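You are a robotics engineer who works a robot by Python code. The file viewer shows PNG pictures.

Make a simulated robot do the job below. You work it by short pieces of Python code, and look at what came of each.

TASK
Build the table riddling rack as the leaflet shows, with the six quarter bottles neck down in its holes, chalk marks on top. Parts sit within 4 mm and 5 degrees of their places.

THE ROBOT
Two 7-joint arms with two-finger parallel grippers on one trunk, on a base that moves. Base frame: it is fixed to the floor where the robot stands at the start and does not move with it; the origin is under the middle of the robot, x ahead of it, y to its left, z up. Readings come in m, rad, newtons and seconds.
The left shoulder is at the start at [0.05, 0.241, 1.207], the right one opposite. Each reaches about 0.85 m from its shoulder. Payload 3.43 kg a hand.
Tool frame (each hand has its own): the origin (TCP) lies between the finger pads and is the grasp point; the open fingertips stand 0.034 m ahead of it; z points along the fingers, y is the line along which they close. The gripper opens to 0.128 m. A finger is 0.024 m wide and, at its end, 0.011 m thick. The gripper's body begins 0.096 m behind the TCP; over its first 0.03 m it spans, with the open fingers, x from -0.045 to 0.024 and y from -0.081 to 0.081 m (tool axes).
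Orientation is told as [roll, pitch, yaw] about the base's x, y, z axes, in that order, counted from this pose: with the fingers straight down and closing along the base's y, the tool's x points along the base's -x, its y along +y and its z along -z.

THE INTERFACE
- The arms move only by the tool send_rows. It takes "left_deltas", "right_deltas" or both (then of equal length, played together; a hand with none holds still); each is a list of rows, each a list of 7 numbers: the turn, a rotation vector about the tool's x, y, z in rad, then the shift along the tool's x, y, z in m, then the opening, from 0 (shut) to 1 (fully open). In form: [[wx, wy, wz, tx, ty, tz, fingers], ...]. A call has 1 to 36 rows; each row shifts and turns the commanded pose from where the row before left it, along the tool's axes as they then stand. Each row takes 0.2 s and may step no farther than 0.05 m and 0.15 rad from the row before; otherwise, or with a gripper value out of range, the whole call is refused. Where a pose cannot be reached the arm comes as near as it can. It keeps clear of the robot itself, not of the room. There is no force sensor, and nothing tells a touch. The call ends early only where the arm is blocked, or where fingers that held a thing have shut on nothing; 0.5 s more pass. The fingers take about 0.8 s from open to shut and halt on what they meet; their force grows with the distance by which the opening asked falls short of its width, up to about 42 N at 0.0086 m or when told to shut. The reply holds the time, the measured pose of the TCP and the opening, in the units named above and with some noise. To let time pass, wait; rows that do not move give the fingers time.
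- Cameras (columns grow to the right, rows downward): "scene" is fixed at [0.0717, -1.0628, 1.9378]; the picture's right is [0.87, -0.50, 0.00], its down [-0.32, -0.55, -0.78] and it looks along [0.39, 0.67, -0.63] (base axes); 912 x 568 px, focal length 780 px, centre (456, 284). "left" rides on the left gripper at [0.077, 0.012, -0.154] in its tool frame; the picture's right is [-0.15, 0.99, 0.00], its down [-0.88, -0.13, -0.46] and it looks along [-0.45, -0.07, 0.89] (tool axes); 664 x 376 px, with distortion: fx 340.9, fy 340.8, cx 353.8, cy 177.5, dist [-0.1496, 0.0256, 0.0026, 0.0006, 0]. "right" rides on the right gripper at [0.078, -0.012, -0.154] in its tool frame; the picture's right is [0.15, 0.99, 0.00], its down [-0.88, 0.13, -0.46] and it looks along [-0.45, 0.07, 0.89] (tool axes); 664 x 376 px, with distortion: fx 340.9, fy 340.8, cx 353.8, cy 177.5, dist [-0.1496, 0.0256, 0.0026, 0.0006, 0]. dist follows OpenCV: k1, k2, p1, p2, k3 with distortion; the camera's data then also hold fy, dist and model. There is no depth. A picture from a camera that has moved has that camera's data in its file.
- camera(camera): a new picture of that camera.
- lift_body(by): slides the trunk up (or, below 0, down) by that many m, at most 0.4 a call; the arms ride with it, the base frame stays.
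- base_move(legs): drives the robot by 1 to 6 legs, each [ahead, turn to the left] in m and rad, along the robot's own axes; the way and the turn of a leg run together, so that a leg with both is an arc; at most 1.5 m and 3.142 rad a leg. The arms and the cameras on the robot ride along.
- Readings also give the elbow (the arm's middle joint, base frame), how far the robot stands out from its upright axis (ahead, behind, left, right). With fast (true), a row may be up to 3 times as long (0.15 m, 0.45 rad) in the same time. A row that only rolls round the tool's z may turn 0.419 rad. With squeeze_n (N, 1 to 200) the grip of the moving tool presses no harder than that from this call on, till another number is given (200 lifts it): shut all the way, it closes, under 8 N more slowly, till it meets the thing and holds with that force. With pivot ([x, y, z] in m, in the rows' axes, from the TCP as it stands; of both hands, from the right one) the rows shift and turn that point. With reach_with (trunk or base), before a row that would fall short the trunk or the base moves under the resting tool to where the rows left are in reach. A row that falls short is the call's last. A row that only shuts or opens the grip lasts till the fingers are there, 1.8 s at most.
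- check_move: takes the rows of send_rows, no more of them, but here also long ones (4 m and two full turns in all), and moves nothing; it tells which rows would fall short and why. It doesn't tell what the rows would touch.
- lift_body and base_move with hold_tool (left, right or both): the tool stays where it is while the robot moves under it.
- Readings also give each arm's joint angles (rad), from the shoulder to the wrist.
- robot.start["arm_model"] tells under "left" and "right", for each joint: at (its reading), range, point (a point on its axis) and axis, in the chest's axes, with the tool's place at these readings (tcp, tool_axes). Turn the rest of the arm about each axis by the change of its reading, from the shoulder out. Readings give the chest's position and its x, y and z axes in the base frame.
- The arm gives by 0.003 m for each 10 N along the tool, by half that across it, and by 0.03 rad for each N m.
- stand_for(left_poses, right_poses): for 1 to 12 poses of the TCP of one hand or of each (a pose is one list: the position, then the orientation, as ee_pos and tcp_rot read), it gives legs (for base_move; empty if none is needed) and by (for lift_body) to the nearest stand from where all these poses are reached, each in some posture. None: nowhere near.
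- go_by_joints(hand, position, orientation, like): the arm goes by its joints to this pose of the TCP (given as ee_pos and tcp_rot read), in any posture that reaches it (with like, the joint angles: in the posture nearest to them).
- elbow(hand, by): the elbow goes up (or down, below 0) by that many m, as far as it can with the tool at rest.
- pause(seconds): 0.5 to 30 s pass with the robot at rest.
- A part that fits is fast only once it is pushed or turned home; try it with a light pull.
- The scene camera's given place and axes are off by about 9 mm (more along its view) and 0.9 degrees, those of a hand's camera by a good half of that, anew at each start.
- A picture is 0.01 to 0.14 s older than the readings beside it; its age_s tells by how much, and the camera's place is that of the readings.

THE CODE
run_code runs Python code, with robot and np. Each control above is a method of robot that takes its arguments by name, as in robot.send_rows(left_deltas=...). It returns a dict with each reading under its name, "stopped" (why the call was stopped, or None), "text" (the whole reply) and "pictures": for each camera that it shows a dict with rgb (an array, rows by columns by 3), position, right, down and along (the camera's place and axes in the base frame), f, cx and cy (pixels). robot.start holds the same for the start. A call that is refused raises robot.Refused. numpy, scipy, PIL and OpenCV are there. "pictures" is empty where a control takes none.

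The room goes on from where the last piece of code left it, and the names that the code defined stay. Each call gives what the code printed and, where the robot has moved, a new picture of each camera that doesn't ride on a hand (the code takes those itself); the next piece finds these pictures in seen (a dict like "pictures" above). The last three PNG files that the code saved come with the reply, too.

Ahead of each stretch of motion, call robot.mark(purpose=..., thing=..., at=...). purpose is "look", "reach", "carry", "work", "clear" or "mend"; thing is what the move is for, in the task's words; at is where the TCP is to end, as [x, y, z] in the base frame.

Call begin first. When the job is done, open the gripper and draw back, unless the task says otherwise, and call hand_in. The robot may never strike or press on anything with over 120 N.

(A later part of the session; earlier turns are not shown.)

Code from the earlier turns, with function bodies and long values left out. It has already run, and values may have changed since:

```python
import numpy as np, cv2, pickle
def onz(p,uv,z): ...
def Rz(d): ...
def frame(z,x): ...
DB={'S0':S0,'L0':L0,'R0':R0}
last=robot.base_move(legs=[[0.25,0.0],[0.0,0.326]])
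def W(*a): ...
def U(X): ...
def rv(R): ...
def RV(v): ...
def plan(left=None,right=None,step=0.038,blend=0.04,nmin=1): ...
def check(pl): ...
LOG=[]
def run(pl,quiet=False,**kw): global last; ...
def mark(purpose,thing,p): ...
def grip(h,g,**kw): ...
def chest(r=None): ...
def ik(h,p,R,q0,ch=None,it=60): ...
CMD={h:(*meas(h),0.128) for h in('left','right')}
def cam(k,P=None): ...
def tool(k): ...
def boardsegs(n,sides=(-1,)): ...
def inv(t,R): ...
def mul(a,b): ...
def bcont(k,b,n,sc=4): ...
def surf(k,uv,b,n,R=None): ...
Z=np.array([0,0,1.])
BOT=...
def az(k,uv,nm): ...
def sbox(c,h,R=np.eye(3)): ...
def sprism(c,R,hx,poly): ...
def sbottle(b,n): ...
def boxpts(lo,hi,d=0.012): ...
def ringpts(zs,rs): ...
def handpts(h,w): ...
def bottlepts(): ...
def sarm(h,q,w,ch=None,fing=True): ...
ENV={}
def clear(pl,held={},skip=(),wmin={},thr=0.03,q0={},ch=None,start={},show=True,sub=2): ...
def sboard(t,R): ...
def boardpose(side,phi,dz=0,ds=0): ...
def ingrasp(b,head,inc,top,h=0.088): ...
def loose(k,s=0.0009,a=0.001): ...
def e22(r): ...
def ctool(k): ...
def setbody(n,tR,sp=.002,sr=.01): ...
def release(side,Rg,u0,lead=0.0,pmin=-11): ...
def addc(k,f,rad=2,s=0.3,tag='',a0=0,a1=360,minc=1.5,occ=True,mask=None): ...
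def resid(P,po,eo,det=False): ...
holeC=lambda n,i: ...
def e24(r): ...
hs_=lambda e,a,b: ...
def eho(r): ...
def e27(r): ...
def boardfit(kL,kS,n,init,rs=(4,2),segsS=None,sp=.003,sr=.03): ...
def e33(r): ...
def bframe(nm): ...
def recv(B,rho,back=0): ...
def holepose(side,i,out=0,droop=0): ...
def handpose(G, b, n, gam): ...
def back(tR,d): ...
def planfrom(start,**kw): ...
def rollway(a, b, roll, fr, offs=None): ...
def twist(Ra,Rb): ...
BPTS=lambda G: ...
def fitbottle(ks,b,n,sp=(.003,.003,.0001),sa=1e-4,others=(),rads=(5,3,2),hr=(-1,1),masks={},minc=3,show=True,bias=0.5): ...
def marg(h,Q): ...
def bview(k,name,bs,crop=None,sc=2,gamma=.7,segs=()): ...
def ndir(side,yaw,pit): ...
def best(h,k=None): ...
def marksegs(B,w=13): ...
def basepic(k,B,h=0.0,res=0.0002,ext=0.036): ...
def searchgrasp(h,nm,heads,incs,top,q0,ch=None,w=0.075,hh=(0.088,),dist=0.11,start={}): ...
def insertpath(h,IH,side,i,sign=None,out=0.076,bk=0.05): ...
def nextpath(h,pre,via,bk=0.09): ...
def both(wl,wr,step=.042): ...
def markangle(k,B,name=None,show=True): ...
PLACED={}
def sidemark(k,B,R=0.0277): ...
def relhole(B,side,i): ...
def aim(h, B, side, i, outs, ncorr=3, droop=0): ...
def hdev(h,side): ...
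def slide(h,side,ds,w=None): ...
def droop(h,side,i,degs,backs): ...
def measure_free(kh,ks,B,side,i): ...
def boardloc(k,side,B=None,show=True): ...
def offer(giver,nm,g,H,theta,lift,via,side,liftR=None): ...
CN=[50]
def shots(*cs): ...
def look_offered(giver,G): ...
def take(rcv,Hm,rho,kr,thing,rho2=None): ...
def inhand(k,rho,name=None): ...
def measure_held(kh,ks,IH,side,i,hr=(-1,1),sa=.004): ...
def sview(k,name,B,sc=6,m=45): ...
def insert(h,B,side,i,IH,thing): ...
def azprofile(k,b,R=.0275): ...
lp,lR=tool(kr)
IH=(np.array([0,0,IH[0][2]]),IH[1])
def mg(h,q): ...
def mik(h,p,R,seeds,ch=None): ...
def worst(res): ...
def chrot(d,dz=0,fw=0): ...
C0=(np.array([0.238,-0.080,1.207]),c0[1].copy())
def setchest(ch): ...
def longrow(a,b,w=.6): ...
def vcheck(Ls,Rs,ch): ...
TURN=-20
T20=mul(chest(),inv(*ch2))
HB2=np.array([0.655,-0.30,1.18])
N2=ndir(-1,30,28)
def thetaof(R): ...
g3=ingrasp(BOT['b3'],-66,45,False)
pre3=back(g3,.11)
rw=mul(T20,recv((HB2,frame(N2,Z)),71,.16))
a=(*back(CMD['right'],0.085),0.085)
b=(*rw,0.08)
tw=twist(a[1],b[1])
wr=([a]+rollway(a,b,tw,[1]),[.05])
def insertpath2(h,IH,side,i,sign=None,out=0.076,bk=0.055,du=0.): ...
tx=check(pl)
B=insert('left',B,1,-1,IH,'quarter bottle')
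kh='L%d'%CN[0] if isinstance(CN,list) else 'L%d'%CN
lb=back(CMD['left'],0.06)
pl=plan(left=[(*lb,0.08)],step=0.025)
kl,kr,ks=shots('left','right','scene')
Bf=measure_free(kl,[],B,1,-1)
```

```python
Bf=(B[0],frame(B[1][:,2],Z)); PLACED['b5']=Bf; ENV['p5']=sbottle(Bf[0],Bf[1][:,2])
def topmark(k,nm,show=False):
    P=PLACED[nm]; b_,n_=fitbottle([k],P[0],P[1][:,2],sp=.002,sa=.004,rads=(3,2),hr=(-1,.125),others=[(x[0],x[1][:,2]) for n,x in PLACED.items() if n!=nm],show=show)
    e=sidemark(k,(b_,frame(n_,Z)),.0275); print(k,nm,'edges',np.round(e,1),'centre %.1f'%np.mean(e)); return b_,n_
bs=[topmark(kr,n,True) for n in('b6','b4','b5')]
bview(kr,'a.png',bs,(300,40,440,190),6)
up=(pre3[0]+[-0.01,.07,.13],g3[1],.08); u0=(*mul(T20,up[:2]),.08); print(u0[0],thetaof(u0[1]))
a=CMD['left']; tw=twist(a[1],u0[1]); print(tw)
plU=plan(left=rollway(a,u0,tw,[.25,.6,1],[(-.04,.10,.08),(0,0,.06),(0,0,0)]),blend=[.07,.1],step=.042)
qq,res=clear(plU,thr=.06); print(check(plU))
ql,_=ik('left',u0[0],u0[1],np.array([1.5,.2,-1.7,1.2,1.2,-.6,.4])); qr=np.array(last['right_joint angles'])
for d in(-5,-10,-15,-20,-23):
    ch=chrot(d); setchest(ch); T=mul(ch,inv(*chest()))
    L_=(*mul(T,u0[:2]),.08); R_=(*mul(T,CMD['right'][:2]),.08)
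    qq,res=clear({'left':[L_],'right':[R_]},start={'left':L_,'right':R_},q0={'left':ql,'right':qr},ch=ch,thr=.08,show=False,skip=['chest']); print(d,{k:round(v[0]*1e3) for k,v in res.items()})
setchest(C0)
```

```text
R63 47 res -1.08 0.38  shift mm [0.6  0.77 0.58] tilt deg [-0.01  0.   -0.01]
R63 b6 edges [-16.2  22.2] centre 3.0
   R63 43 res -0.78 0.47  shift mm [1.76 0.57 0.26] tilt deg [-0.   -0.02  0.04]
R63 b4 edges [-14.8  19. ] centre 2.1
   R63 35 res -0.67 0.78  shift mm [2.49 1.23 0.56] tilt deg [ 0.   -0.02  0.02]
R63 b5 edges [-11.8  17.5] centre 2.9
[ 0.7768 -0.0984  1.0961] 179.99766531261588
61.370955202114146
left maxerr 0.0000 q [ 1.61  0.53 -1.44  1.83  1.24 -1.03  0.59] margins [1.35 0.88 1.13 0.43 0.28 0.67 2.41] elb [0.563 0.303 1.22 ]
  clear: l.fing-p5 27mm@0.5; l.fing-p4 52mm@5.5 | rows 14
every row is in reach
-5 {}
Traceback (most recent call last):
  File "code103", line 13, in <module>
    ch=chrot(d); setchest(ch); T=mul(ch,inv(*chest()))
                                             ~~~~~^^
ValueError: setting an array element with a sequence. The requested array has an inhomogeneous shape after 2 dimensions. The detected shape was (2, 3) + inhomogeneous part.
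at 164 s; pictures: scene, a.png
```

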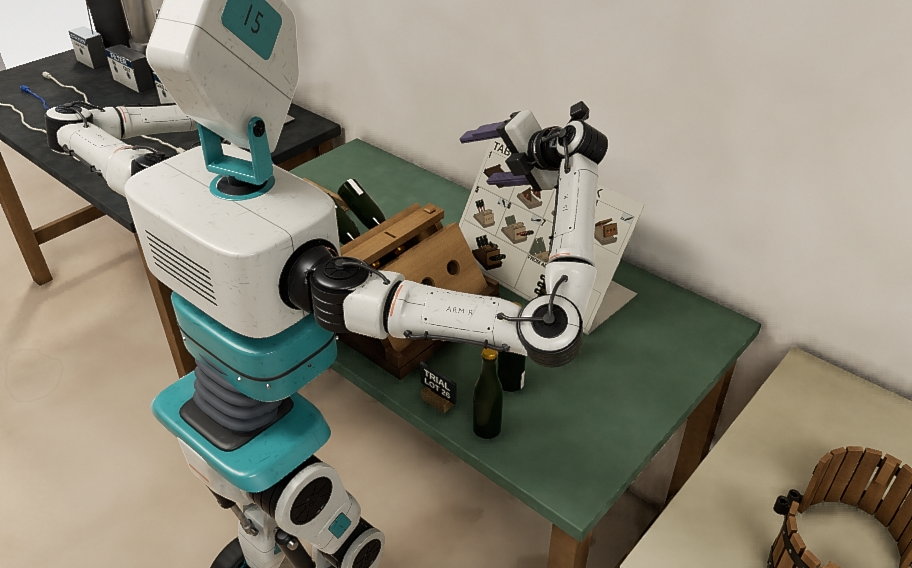

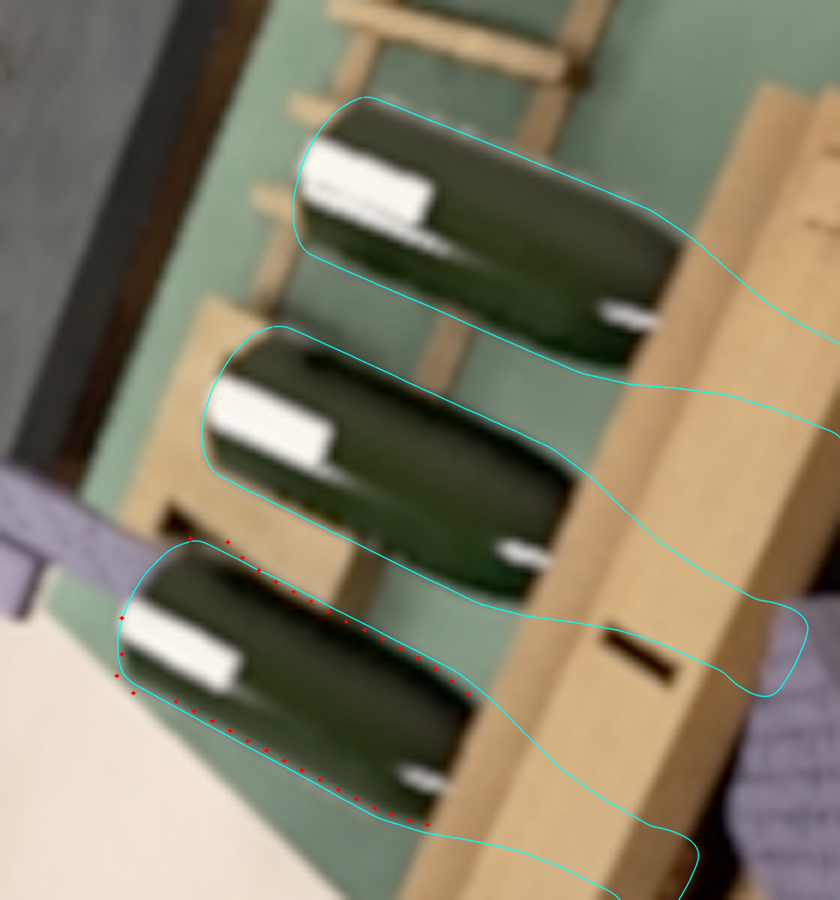

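```python
import dis,types
def gnames(c):
    s={i.argval for i in dis.get_instructions(c) if i.opname=='LOAD_GLOBAL'}
    for k in c.co_consts:
        if isinstance(k,types.CodeType): s|=gnames(k)
    return s
use={}
for k_,v_ in list(globals().items()):
    if isinstance(v_,types.FunctionType) and v_.__module__==clear.__module__:
        for n_g in gnames(v_.__code__):
            if n_g in globals() and not callable(globals()[n_g]) and not isinstance(globals()[n_g],types.ModuleType): use.setdefault(n_g,[]).append(k_)
for n_g,v_ in use.items(): print(n_g,type(globals()[n_g]).__name__,v_[:7])
dis.dis(U); dis.dis(W)
print(last['chest position'],last['chest axes'])
```

```text
robot Robot ['snap', 'check', 'run', 'mark', 'vcheck']
RD ndarray ['rpy2R', 'R2rpy']
T tuple ['W', 'U', 'meas', 'chest', 'cam', 'mounts', 'tool']
last dict ['meas', 'status', 'run', 'shot', 'chest', 'sim', 'take']
CMD dict ['plan', 'check', 'status', 'run', 'grip', 'shot', 'dev']
LOG list ['run', 'resync']
DB dict ['shot', 'cam', 'mounts', 'tool', 'nrm', 'findedge', 'occluded']
AM dict ['fk', 'ik', 'sim']
PR dict ['par', 'solve', 'camfit', 'ridgefit', 'boardfit', '_bl']
PV D ['par', 'cam', 'adde', 'solve', 'report', 'bpose', 'gablesegs']
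MNT dict ['mounts', 'tool']
PO list ['addp', 'solve', 'report', 'drop']
OCC dict ['occluded', 'boardloc', '_bl']
EO list ['adde', 'solve', 'report', 'drop', 'view', 'addc']
BR0 dict ['bpose', 'held', 'ridgefit', 'setbody']
GT tuple ['gable_target']
RS ndarray ['sdf2', 'bmask', 'surf', 'unpack', 'bottlepts']
HS ndarray ['sdf2', 'bmask', 'unpack', 'bottlepts']
BOT dict ['unpack', 'az', 'bframe', 'searchgrasp']
Z ndarray ['F', 'az', 'ingrasp', 'holepose', 'handpose', 'measure_free', 'offer']
ob list ['F']
_a ndarray ['ringpts']
_B ndarray ['handpts']
_Wr ndarray ['handpts']
_F ndarray ['handpts']
ENV dict ['clear', 'setchest']
RBASE ndarray ['boardpose', 'release', 'boardfit', 'holepose', 'droop']
OB ndarray ['boardpose', 'boardfit']
BT2 tuple ['boardfit']
MK dict ['bframe']
HR float ['recv', 'inhand']
HSEAT float ['holepose', 'droop']
RNG dict ['marg', 'mg']
PLACED dict ['measure_held', 'measure_free', '_bl', 'topmark']
CN list ['shots']
c0 tuple ['chrot']
C0 tuple ['setchest']
CH0 dict ['setchest']
  5           RESUME                   0
              LOAD_GLOBAL              0 (np)
              LOAD_ATTR                3 (asarray + NULL|self)
              LOAD_FAST                0 (X)
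              LOAD_GLOBAL              4 (float)
              CALL                     2
              LOAD_GLOBAL              6 (T)
              BINARY_OP                4 (@)
              RETURN_VALUE
  3           RESUME                   0

  4           LOAD_GLOBAL              0 (np)
              LOAD_ATTR                3 (array + NULL|self)
              LOAD_GLOBAL              5 (len + NULL)
              LOAD_FAST                0 (a)
              CALL                     1
              LOAD_CONST               1 (1)
              COMPARE_OP              88 (bool(==))
              POP_JUMP_IF_FALSE        5 (to L1)
              LOAD_FAST                0 (a)
              LOAD_CONST               2 (0)
              BINARY_SUBSCR
              JUMP_FORWARD             1 (to L2)
      L1:     LOAD_FAST                0 (a)
      L2:     LOAD_GLOBAL              6 (float)
              CALL                     2
              STORE_FAST_LOAD_FAST    17 (v, v)
              LOAD_GLOBAL              8 (T)
              LOAD_ATTR                8 (T)
              BINARY_OP                4 (@)
              RETURN_VALUE
[0.252, -0.0, 1.2061] [[0.9443, 0.3292, 0.0], [-0.3292, 0.9443, 0.0], [0.0, 0.0, 1.0]]
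at 164 s; pictures: none, as the robot has not moved
```

```python
T=Rz(18.7)
print(DB['L60'].keys())
print(tool('R57')[0]-lp, np.degrees(rv(tool('R57')[1]@lR.T)))
print(chest(), best('left')[0]-CMD['left'][0], best('right')[0]-CMD['right'][0])
for d in(-5,-10,-15,-20,-23):
    ch=chrot(d); setchest(ch); T_=mul(ch,inv(*chest()))
    L_=(*mul(T_,u0[:2]),.08); R_=(*mul(T_,CMD['right'][:2]),.08)
    qq,res=clear({'left':[L_],'right':[R_]},start={'left':L_,'right':R_},q0={'left':ql,'right':qr},ch=ch,thr=.12,show=False,skip=['chest']); print(d,{k:round(v[0]*1e3) for k,v in res.items()})
setchest(C0)
```

```text
dict_keys(['position', 'right', 'down', 'along', 'f', 'cx', 'cy', 'fy', 'dist', 'model', 'age_s', 'rgb', 'cam', 'read', 'cmd', '_R', '_f', '_e'])
[ 0.     -0.0001 -0.0001] [ 0.0044 -0.0067  0.0095]
(array([ 0.2387, -0.0808,  1.2061]), array([[ 1.    , -0.0091,  0.    ],
       [ 0.0091,  1.    ,  0.    ],
       [ 0.    ,  0.    ,  1.    ]])) [-0.0014  0.0009  0.0017] [ 0.0014 -0.0003  0.0003]
-5 {('left', 'fing', 'gable1'): 112, ('left', 'fing', 'ridge'): 93, ('left', 'fing', 'tenon1'): 100, ('left', 'fing', 'BR'): 90}
-10 {('left', 'fing', 'BR'): 112}
-15 {}
-20 {('left', 'fing', 'b2'): 106}
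-23 {('left', 'fing', 'b3'): 117, ('left', 'fing', 'b2'): 86}
at 164 s; pictures: none, as the robot has not moved
```

```python
cc=chest()[0]
def ring(r,z): a=np.linspace(0,2*np.pi,73); return np.c_[cc[0]+r*np.cos(a),cc[1]+r*np.sin(a),np.full(73,z)]
edge_=np.linspace([.43,-.7,.8],[.43,.5,.8],40)
bview('S63','a.png',[],(100,280,480,568),2.6,segs=[ring(.19,.8),ring(.15,.8),edge_])
ln=lambda u,z:np.linspace([u,-.25,z],[u,.09,z],20)
bview('L57','b.png',[],None,1.6,segs=[ln(.43,.8),ln(.43,.7),ln(.38,.8),ln(.33,.8),ln(.38,1.0)])
print(onz(cam('S63'),(152,410),.8) if True else 0, onz(cam('S63'),(330,432),.8), onz(cam('S63'),(255,492),.8))
```

```text
[0.1204 0.094  0.8   ] [ 0.3086 -0.2096  0.8   ] [ 0.1311 -0.2118  0.8   ]
at 164 s; pictures: a.png, b.png
```

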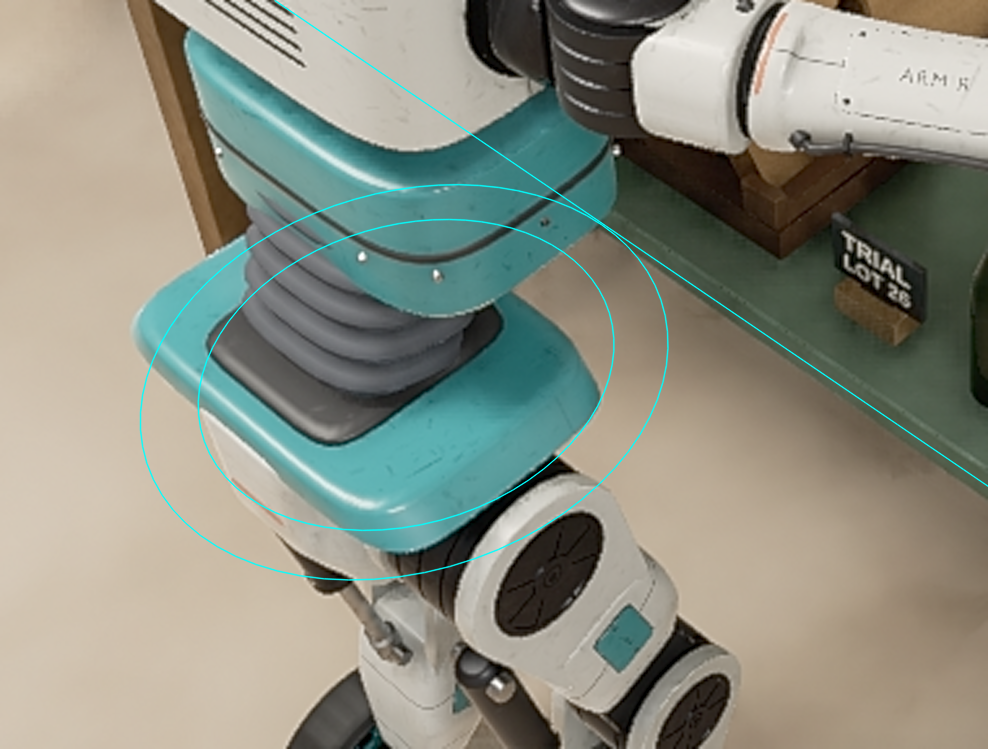

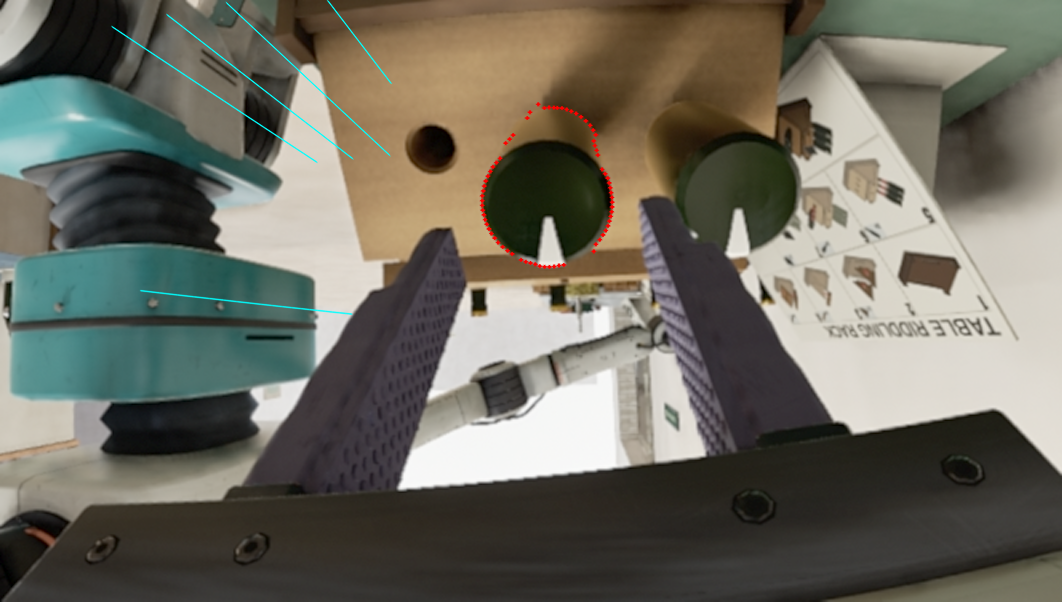

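```python
mark('reach','quarter bottle',g3[0]); run(plU)
ca=chest(); print(last['robot x, y, heading'])
r_=robot.base_move(legs=[[0.0,float(np.radians(TURN))]]); print(r_['text'][:900]); last=r_; LOG.append(r_) if isinstance(LOG[-1],dict) else None
cb=chest(); T_=mul(cb,inv(*ca)); print(cb)
for h in CMD: CMD[h]=(*mul(T_,CMD[h][:2]),CMD[h][2])
setchest(cb)
for h in CMD: print(h,(best(h)[0]-CMD[h][0])*1e3,np.degrees(rv(best(h)[1]@CMD[h][1].T)))
kl,kr,ks=shots('left','right','scene')
bview(kl,'a.png',[(BOT[n],Z) for n in BOT],sc=1.6)
bview(kr,'b.png',[(BOT[n],Z) for n in BOT],sc=1.6,segs=boardsegs('BR'))
```

```text
left p [ 0.7757 -0.0994  1.0969] err mm [-1.1 -1.1  0.8] rot deg [0.02 0.02 0.26] w 0.0803 
   q [1.684, 0.529, -1.513, 1.826, 1.278, -0.976, 0.611] elb [0.5591 0.3065 1.2329]
  t 166.9 chest [ 0.2369 -0.0805  1.2036] stopped None
[0.2509, -0.0024, 0.338]
clock: 168.5
left_ee_pos: [0.7888, -0.0266, 1.097]
left_tcp_rot: [-0.002, -0.788, -0.813]
left_grip_width: 0.0803
left_joint angles: [1.682, 0.529, -1.513, 1.827, 1.274, -0.976, 0.613]
left_elbow: [0.5796, 0.3804, 1.2369]
right_ee_pos: [0.6929, -0.206, 1.2525]
right_tcp_rot: [-1.057, 0.287, 3.11]
right_grip_width: 0.0815
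right_joint angles: [1.553, 1.215, -1.021, 1.738, -0.724, 1.297, 0.511]
right_elbow: [0.4226, -0.5276, 1.2157]
trunk travel left (down, up): [-0.375, 0.026]
robot x, y, heading: [0.249, 0.0035, -0.006]
stands out: [0.598, 0.28, 0.438, 0.591]
chest position: [0.2502, 0.0001, 1.2036]
chest axes: [[1.0, -0.0066, -0.0001], [0.0066, 1.0, -0.0004], [0.0001, 0.0004, 1.0]]
(array([ 0.237 , -0.0801,  1.2036]), array([[ 0.9451,  0.3269,  0.0002],
       [-0.3269,  0.9451,  0.0003],
       [-0.0001, -0.0004,  1.    ]]))
left [-0.7342 -0.5481  1.6933] [-0.1193  0.0226  0.2107]
right [ 1.2784 -0.6338  0.1126] [ 0.1225  0.3174 -0.028 ]
at 168 s; pictures: scene, a.png, b.png
```

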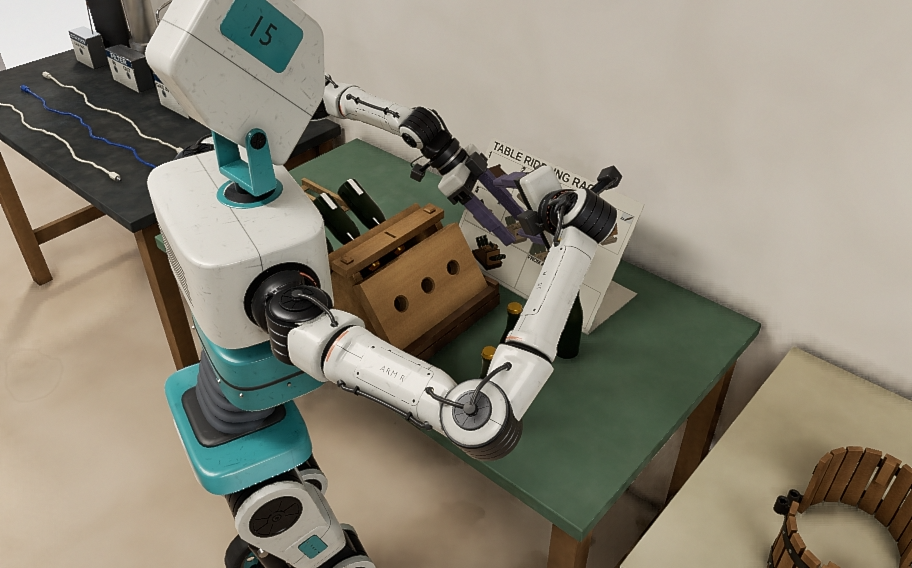

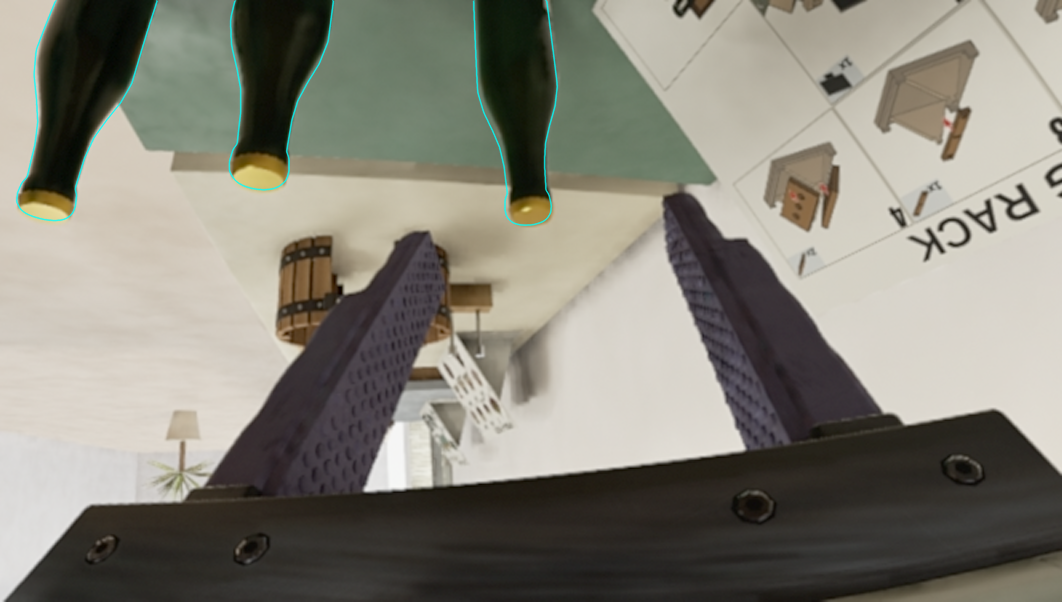

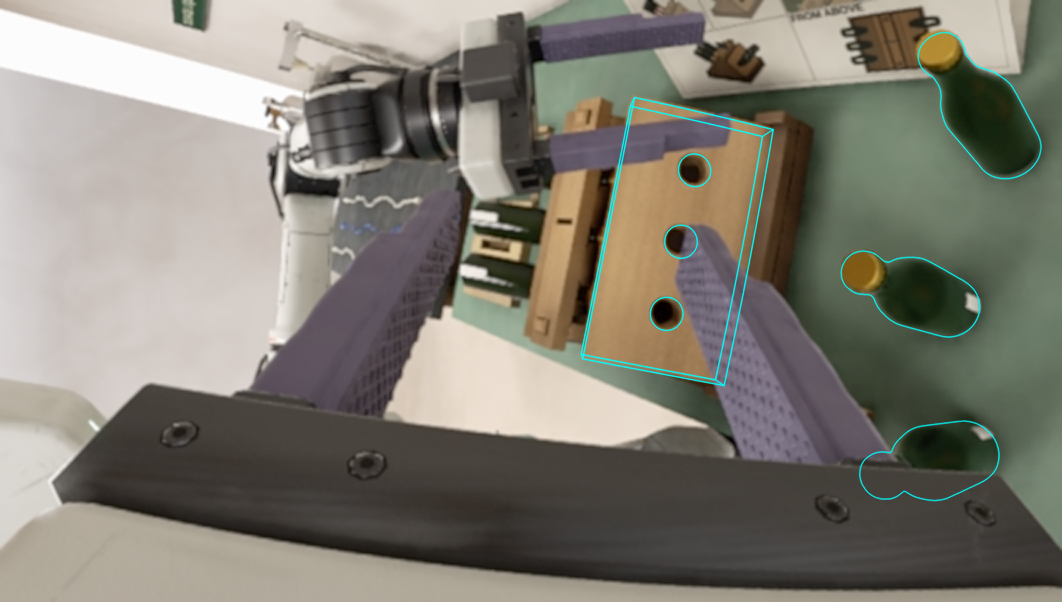

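```python
for n_b in('b3','b2','b1'):
    b_,n_=fitbottle([kl,kr] if n_b!='b1' else [kl],BOT[n_b],Z,rads=(3,2),bias=.7); print(n_b,b_)
    if n_b=='b3': BOT[n_b]=np.array([b_[0],b_[1],.8003])
g3=ingrasp(BOT['b3'],-66,45,False); pre3=back(g3,.11)
pl=plan(left=[(*pre3,.08),(*g3,.075)],step=.034,blend=.05)
clear(pl,thr=.04); tx=check(pl); print(tx); assert 'every row' in tx
mark('reach','quarter bottle',g3[0]); run(pl)
kl,kr,ks=shots('left','right','scene')
b_,n_=fitbottle([kl],BOT['b3'],Z,rads=(5,3,2),bias=.7); lp,lR=tool(kl); print((b_+[0,0,.088]-lp)@lR)
bview(kl,'a.png',[(b_,n_)],sc=1.6); bview(kr,'b.png',[(b_,n_)],sc=1.6)
```

```text
L64 83 res -0.88 0.75   R64 73 res -0.74 0.66  shift mm [1.33 0.28 0.01] tilt deg [ 0.  0. -0.]
b3 [ 0.7813 -0.422   0.8003]
   L64 77 res -0.52 0.83   R64 62 res -0.85 0.64  shift mm [ 0.47 -0.07  0.01] tilt deg [-0. -0.  0.]
b2 [ 0.6318 -0.3898  0.8003]
   L64 87 res -0.65 0.44  shift mm [ 1.67  2.16 -0.  ] tilt deg [-0. -0.  0.]
b1 [ 0.5097 -0.4269  0.8003]
left maxerr 0.0001 q [ 1.32 -0.   -1.68  1.01  1.12 -0.6   0.41] margins [1.29 0.4  0.88 0.69 1.59 1.04 2.35] elb [0.64  0.014 1.125]
  clear: l.fing-b3 9mm@11; l.upper-chest 13mm@11; l.body-b3 23mm@11; l.body-b2 24mm@11 | rows 11
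every row is in reach
left p [ 0.7821 -0.4227  0.8889] err mm [ 0.8 -0.6  0.6] rot deg [-0.2   0.09  0.44] w 0.0763 
   q [1.309, -0.003, -1.662, 1.016, 1.098, -0.606, 0.417] elb [0.6392 0.0133 1.1226]
  t 171.0 chest [ 0.2369 -0.0805  1.2039] stopped None
   L65 140 res -0.17 0.77  shift mm [ 2.   -1.35  0.02] tilt deg [ 0. -0.  0.]
[0.002  0.0002 0.0012]
at 171 s; pictures: scene, a.png, b.png
```

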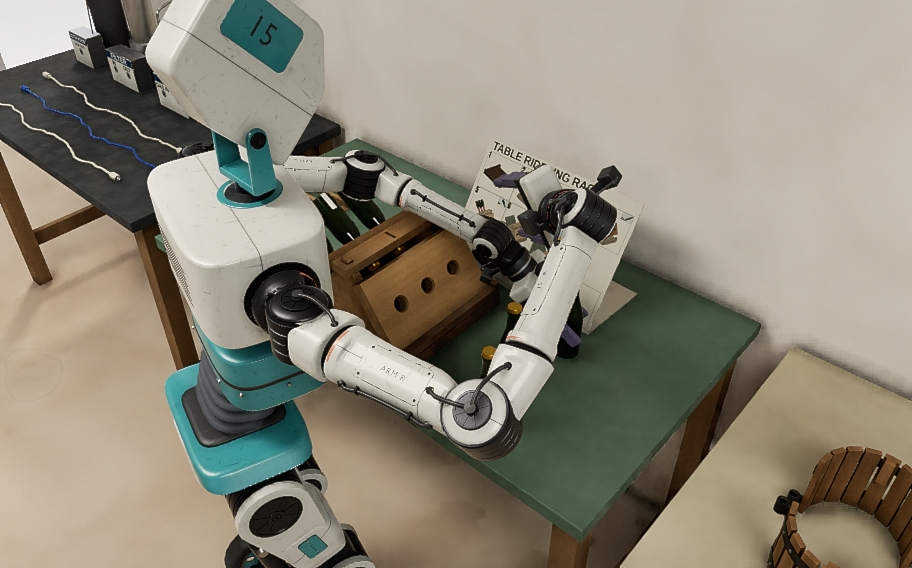

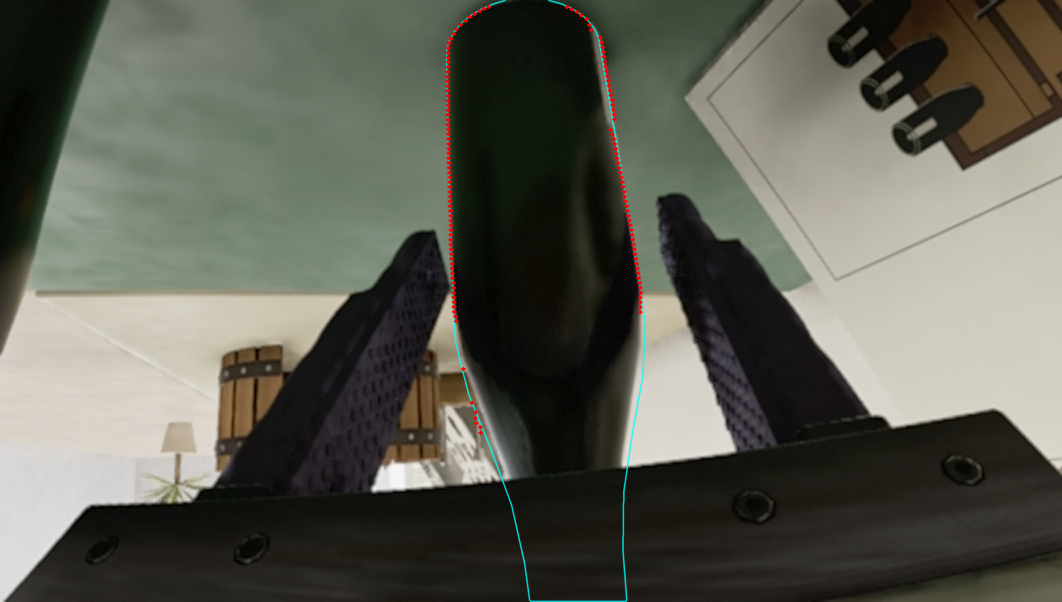

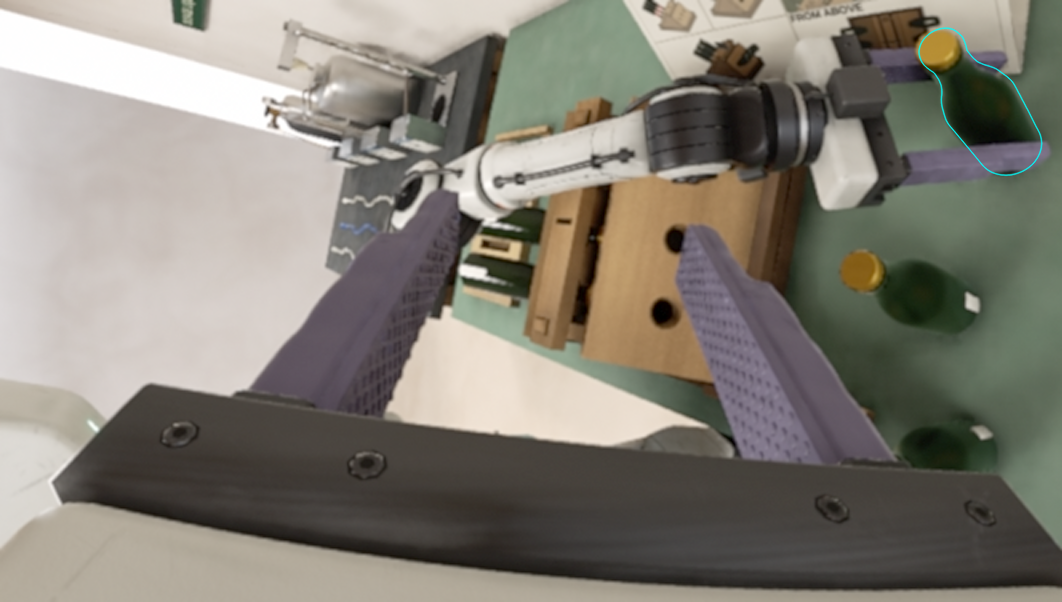

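```python
def offer2(nm,g,H,theta,lift,via,fr=.3,wr=None,thr=.04):
    G=mul(inv(*bframe(nm)),g); gh=mul(H,G)
    wg=([(g[0]+lift,g[1],0),(np.array(via),g[1]@RV(rv(g[1].T@gh[1])*fr),0),(*gh,0)],[.05,.08])
    b=(*recv((H[0],frame(H[1][:,2],Z)),theta,.085),0.08)
    pl=both(wg,wr(b) if wr else ([b],[.05]),step=.041)
    qq,res=clear(pl,held={'left':BPTS(G)},wmin={'left':.0544},skip=[nm],thr=thr); tx=check(pl); print(tx)
    return pl,G,gh,'every row' in tx,res
BOT['b3']=np.array([.782,-.4228,.8003])
grip('left',0.0,quiet=True); print(last['left_grip_width']); assert .051<last['left_grip_width']<.057
nm='b3'; g=g3
G=mul(inv(*bframe(nm)),g); H=handpose(G,HB2,N2,-30)
pl,G,gh,ok,res=offer2(nm,g,H,71,np.array([0,.01,.15]),[.76,-.30,1.15]); assert ok
assert all(v[0]>.02 for k,v in res.items() if k[2] not in('table','chest'))
ENV.pop(nm); BOT.pop(nm)
mark('carry','quarter bottle',gh[0]); run(pl)
Hm,rho,kr=look_offered('left',G)
```

```text
0.0545
left maxerr 0.0002 q [ 1.2   0.86 -1.15  1.89  2.21 -0.59  1.85] margins [1.36 0.4  0.9  0.63 0.66 0.89 1.15] elb [0.63  0.274 1.134]
right maxerr 0.0000 q [ 1.51  1.13 -1.08  1.85 -0.84  1.1   0.58] margins [1.42 1.35 1.48 0.66 2.03 0.72 2.42] elb [ 0.257 -0.631  1.204]
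  clear: l.held-table 4mm@0.5; l.upper-chest 14mm@0.5; l.body-b2 25mm@0.5 | rows 24
every row is in reach
left p [ 0.6928 -0.2316  1.1396] err mm [-1.1  0.6 -0. ] rot deg [-0.05  0.13 -0.13] w 0.0545 
   q [1.204, 0.86, -1.155, 1.895, 2.204, -0.586, 1.852] elb [0.6311 0.2767 1.1366]
right p [ 0.6207 -0.3616  1.2163] err mm [ 1.1 -0.4 -1.3] rot deg [ 0.1   0.49 -0.12] w 0.0815 
   q [1.497, 1.127, -1.073, 1.85, -0.838, 1.108, 0.585] elb [ 0.2583 -0.6327  1.2008]
  t 177.7 chest [ 0.2387 -0.0799  1.2048] stopped None
   R66 38 res -0.03 0.76   S66 35 res -0.8 0.86   L66 71 res -0.11 0.87  shift mm [-0.65  1.9   0.85] tilt deg [ 0.04 -0.11 -0.14]
   R66 52 res -0.27 0.84  shift mm [0.5  0.43 0.89] tilt deg [-0.  0. -0.]
mark: by centre -102.3, by stroke -105.5 deg; wedge 23.6
mark from top -102 rho 174 bottle in tool [-0.0025 -0.004   0.0787] [0.0066 0.0006 1.    ]
at 178 s; pictures: scene, a.png
```

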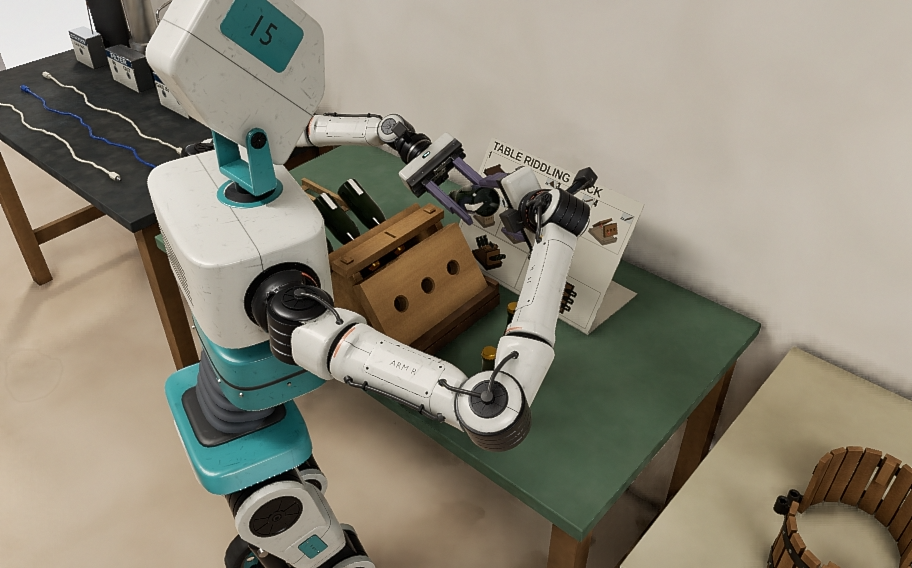

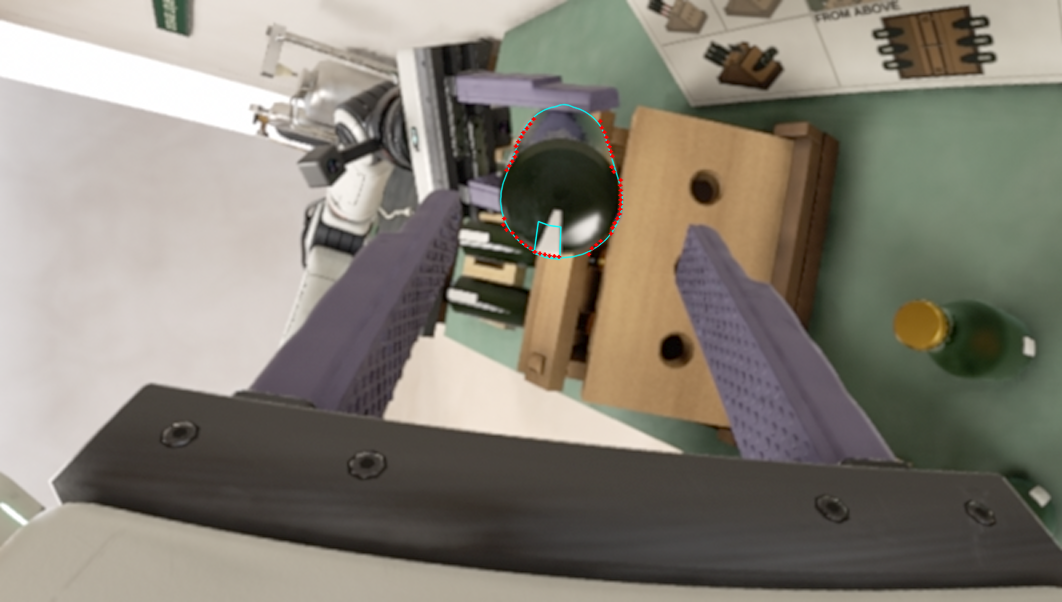

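```python
k=take('right',Hm,rho,kr,'quarter bottle')
IH=inhand(k,rho,'a.png'); print(IH)
```

```text
right maxerr 0.0001 q [ 1.48  0.98 -1.17  1.91 -1.02  0.92  0.71] margins [1.47 1.38 1.39 0.6  1.85 0.91 2.29] elb [ 0.305 -0.619  1.195]
  clear: r.fing-other 23mm@6 | rows 6
   R67 88 res -0.33 0.95  shift mm [ 0.32 -0.72  0.79] tilt deg [-0.09  0.01 -0.07]
in tool [ 0.0004 -0.0009 -0.0072] [0.0005 0.0031 1.    ]
right p [ 0.6552 -0.2921  1.1803] err mm [0.5 1.9 0.1] rot deg [0.36 0.3  0.13] w 0.0544 
   q [1.468, 0.967, -1.161, 1.906, -1.018, 0.92, 0.712] elb [ 0.3063 -0.6163  1.1945]
  t 180.6 chest [ 0.2387 -0.0799  1.2048] stopped None
   R68 83 res -0.12 1.12  shift mm [-0.39 -0.53 -0.06] tilt deg [-0.06  0.06  0.04]
mark: by centre -1.4, by stroke -4.3 deg; wedge 21.6
tool in bottle [-0.0002  0.0003  0.0055] axis in tool [-0.0012  0.0012  1.    ] rho 174.9
(array([-0.0002,  0.0003,  0.0055]), array([[-0.9961, -0.0884, -0.0011],
       [ 0.0884, -0.9961,  0.0013],
       [-0.0012,  0.0012,  1.    ]]))
at 181 s; pictures: scene, b.png, a.png
```

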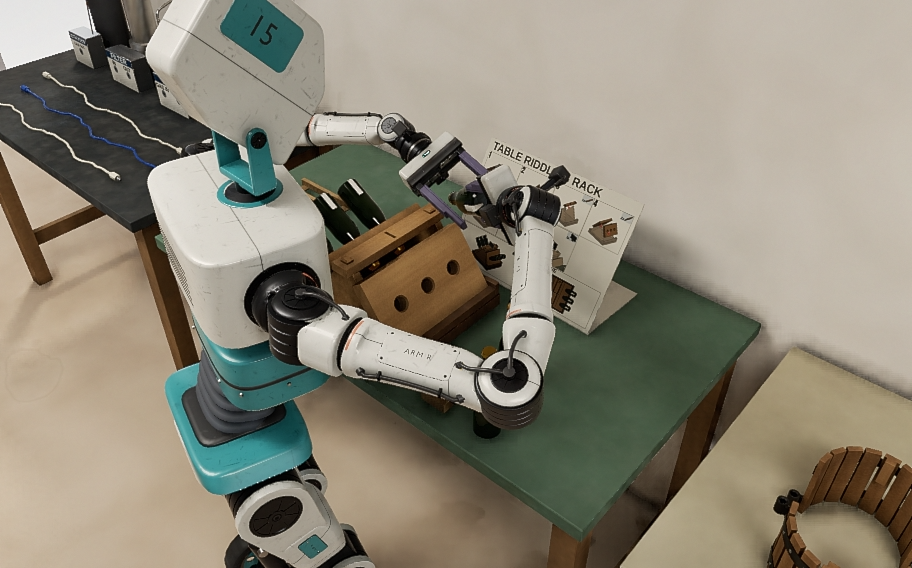

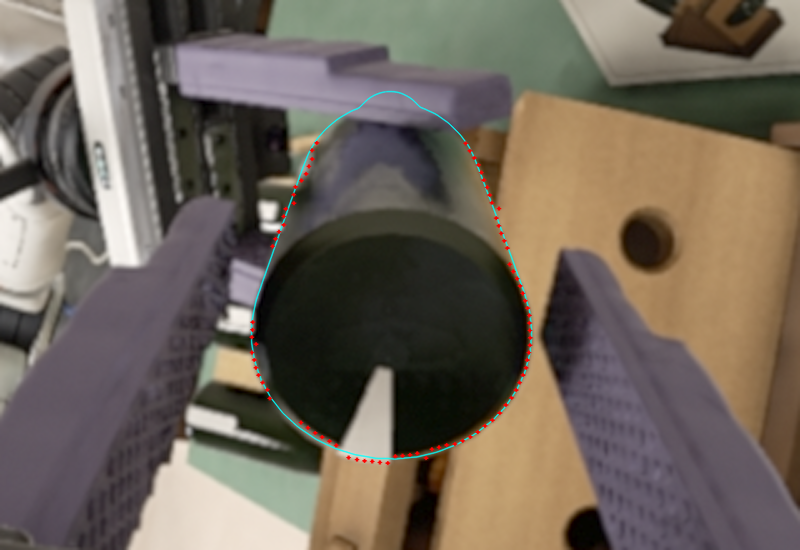

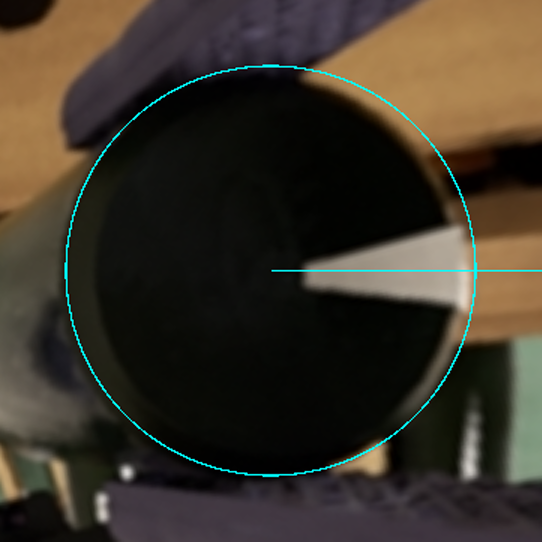

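```python
IH=(np.array([0,0,IH[0][2]]),Rz(0.7)@IH[1])
g2=ingrasp(BOT['b2'],-62,45,False); pre2=back(g2,.11); up2=(pre2[0]+[-.02,.11,.17],g2[1],.08)
a=(*back(CMD['left'],0.085),0.085); tw=twist(a[1],up2[1]); print(a[0],up2[0],tw)
wl=([a]+rollway(a,up2,tw,[.5,1],[(-.03,.06,.02),(0,0,0)]),[.03,.08])
pl=both(wl,insertpath2('right',IH,-1,1,du=.01))
qq,res=clear(pl,held={'right':BPTS(IH)},wmin={'right':.0544},thr=.05); tx=check(pl); print(tx)
```

```text
[ 0.7067 -0.15    1.1574] [ 0.5748 -0.211   1.136 ] 134.35014985038632
twist 88
left maxerr 0.0002 q [ 1.75  0.55 -1.3   2.41  1.22 -1.38  1.19] margins [1.22 0.95 1.27 0.06 0.5  0.63 1.16] elb [0.667 0.18  1.259]
right maxerr 0.0002 q [ 1.47  0.5  -1.48  0.98 -0.72  1.43  1.57] margins [1.43 0.9  1.09 0.6  1.85 0.57 1.43] elb [ 0.429 -0.539  1.178]
  clear: r.held-other 14mm@1.5; r.held-BR 15mm@22; l.fing-other 34mm@0.5; r.fing-other 34mm@0.5; l.wrist-head 35mm@22; l.wrist-chest 46mm@22 | rows 22
every row is in reach
at 181 s; pictures: scene
```

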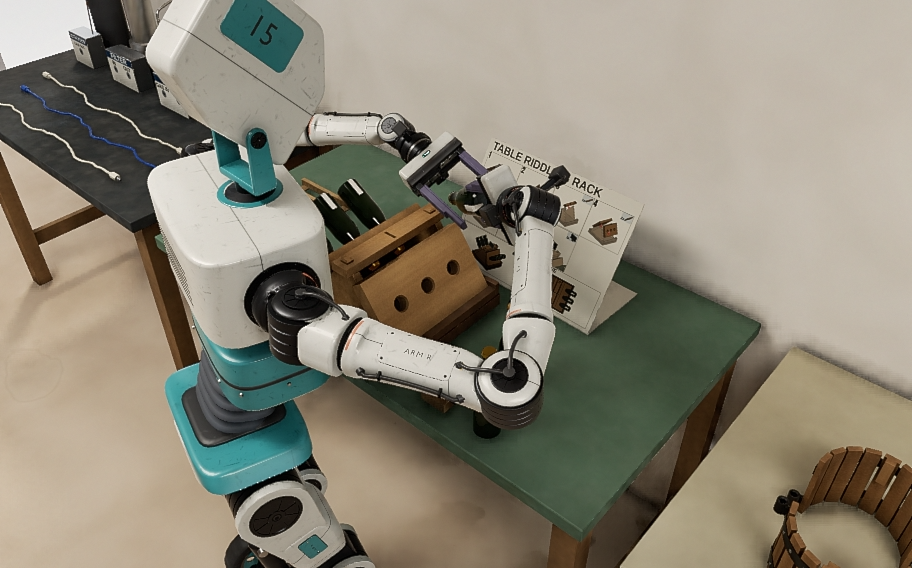

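```python
up2=(np.array([.615,-.225,1.11]),g2[1],.08)
tw=twist(a[1],up2[1])
wl=([a]+rollway(a,up2,tw,[.5,1],[(0,.03,.03),(0,0,0)]),[.03,.08])
pl=both(wl,insertpath2('right',IH,-1,1,du=.01))
qq,res=clear(pl,held={'right':BPTS(IH)},wmin={'right':.0544},thr=.06); tx=check(pl); print(tx)
# clearance in the later rows, and at the seated pose
pl2={h:pl[h][5:] for h in pl}; pl2['left']=pl2['left']+[up2]; pl2['right']=pl2['right']+[(*mul(holepose(-1,1),IH),.08)]
st={h:pl[h][4] for h in pl}; qq,res=clear(pl2,held={'right':BPTS(IH)},wmin={'right':.0544},thr=.08,start=st,skip=['BR','BL','ridge','gable1','p6','p4','base'])
```

```text
twist 88
left maxerr 0.0002 q [ 1.68  0.58 -1.38  2.32  1.13 -1.28  1.07] margins [1.29 0.98 1.18 0.19 0.5  0.73 1.16] elb [0.668 0.19  1.237]
right maxerr 0.0002 q [ 1.47  0.5  -1.48  0.98 -0.72  1.43  1.57] margins [1.43 0.9  1.09 0.6  1.85 0.57 1.43] elb [ 0.429 -0.539  1.178]
  clear: r.held-other 14mm@1.5; r.held-BR 15mm@22; l.fing-other 34mm@0.5; r.fing-other 34mm@0.5; r.held-gable1 51mm@22 | rows 22
every row is in reach
left maxerr 0.0002 q [ 1.69  0.58 -1.39  2.32  1.13 -1.27  1.08] margins [1.28 0.99 1.17 0.19 0.65 0.74 1.4 ] elb [0.668 0.19  1.24 ]
right maxerr 0.0002 q [ 1.4   0.44 -1.51  1.08 -0.75  1.26  1.61] margins [1.43 0.84 1.05 0.75 2.   0.57 1.39] elb [ 0.439 -0.525  1.156]
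  clear: r.body-b2 33mm@18; r.held-other 48mm@0.5; r.fing-b2 56mm@18; r.held-cleat-1 59mm@18; r.upper-chest 60mm@18; r.held-table 69mm@18; l.fing-other 69mm@18; r.body-other 69mm@18; r.held-post1-1 71mm@18; l.upper-chest 79mm@17; r.wrist-b2 80mm@18 | rows 18
at 181 s; pictures: scene
```

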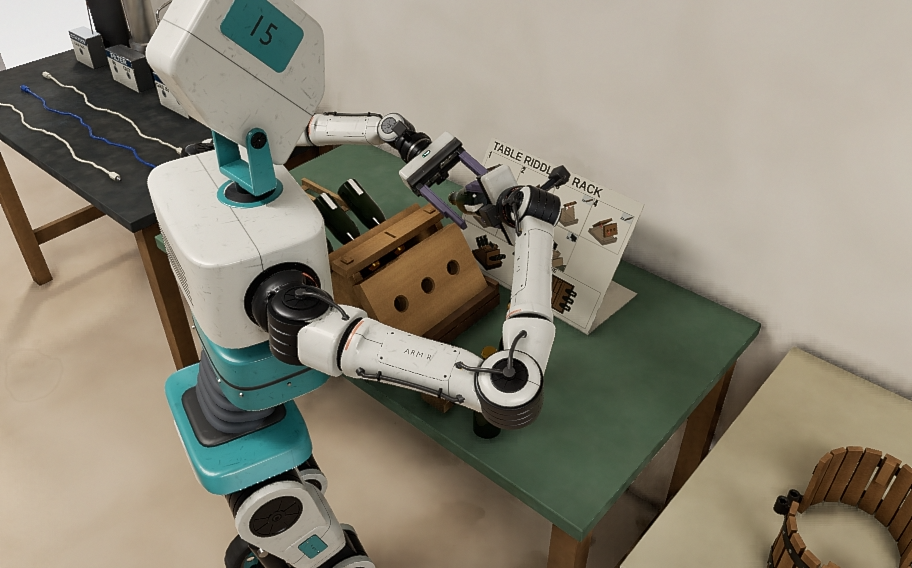

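```python
mark('carry','quarter bottle',mul(holepose(-1,1),IH)[0]); run(pl)
kh,kl,ks=shots('right','left','scene')
B=measure_held(kh,[kl,ks],IH,-1,1)
bview(kh,'a.png',[(B[0],B[1][:,2])],sc=1.6,segs=boardsegs('BR')); bview(kl,'b.png',[(B[0],B[1][:,2])],sc=1.6,segs=marksegs(B)); sview(ks,'c.png',B)
```

```text
left p [ 0.6136 -0.2247  1.1121] err mm [-1.4  0.3  2.1] rot deg [-0.06  0.15  0.22] w 0.0823 
   q [1.695, 0.579, -1.393, 2.32, 1.134, -1.272, 1.089] elb [0.6683 0.1892 1.2413]
right p [ 0.7319 -0.3214  1.0343] err mm [ 0.8  1.3 -1.2] rot deg [ 0.37  0.38 -0.2 ] w 0.0544 
   q [1.466, 0.496, -1.484, 0.977, -0.709, 1.433, 1.573] elb [ 0.4299 -0.5361  1.1772]
  t 186.9 chest [ 0.2377 -0.0794  1.2052] stopped None
R69 t.hole1 edge n 24 mean 0.64 sd 0.63
R69 t.long0 edge n 24 mean -0.13 sd 0.74
  cam corr [-1.5 -0.3  0.8 -1.   0.7  3.4]
   R69 67 res -0.22 0.7   L69 60 res -0.67 0.67   S69 55 res -0.32 0.94  shift mm [ 0.21 -0.26  0.44] tilt deg [-0.17 -0.05 -0.08]
mark: by centre -0.6, by stroke -2.3 deg; wedge 21.5
  side mark edges hand [-13.2   5. ] scene [array([-10.2,  14.8]), array([-14. ,   1.8])]
  in hole frame (x up-slope, y, z in): base mm [ -0.4  -0.8 -74.3] cap mm [ 0.4 -1.1] rot deg [0.09 0.21 0.53]
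at 187 s; pictures: scene, a.png, b.png, c.png
```

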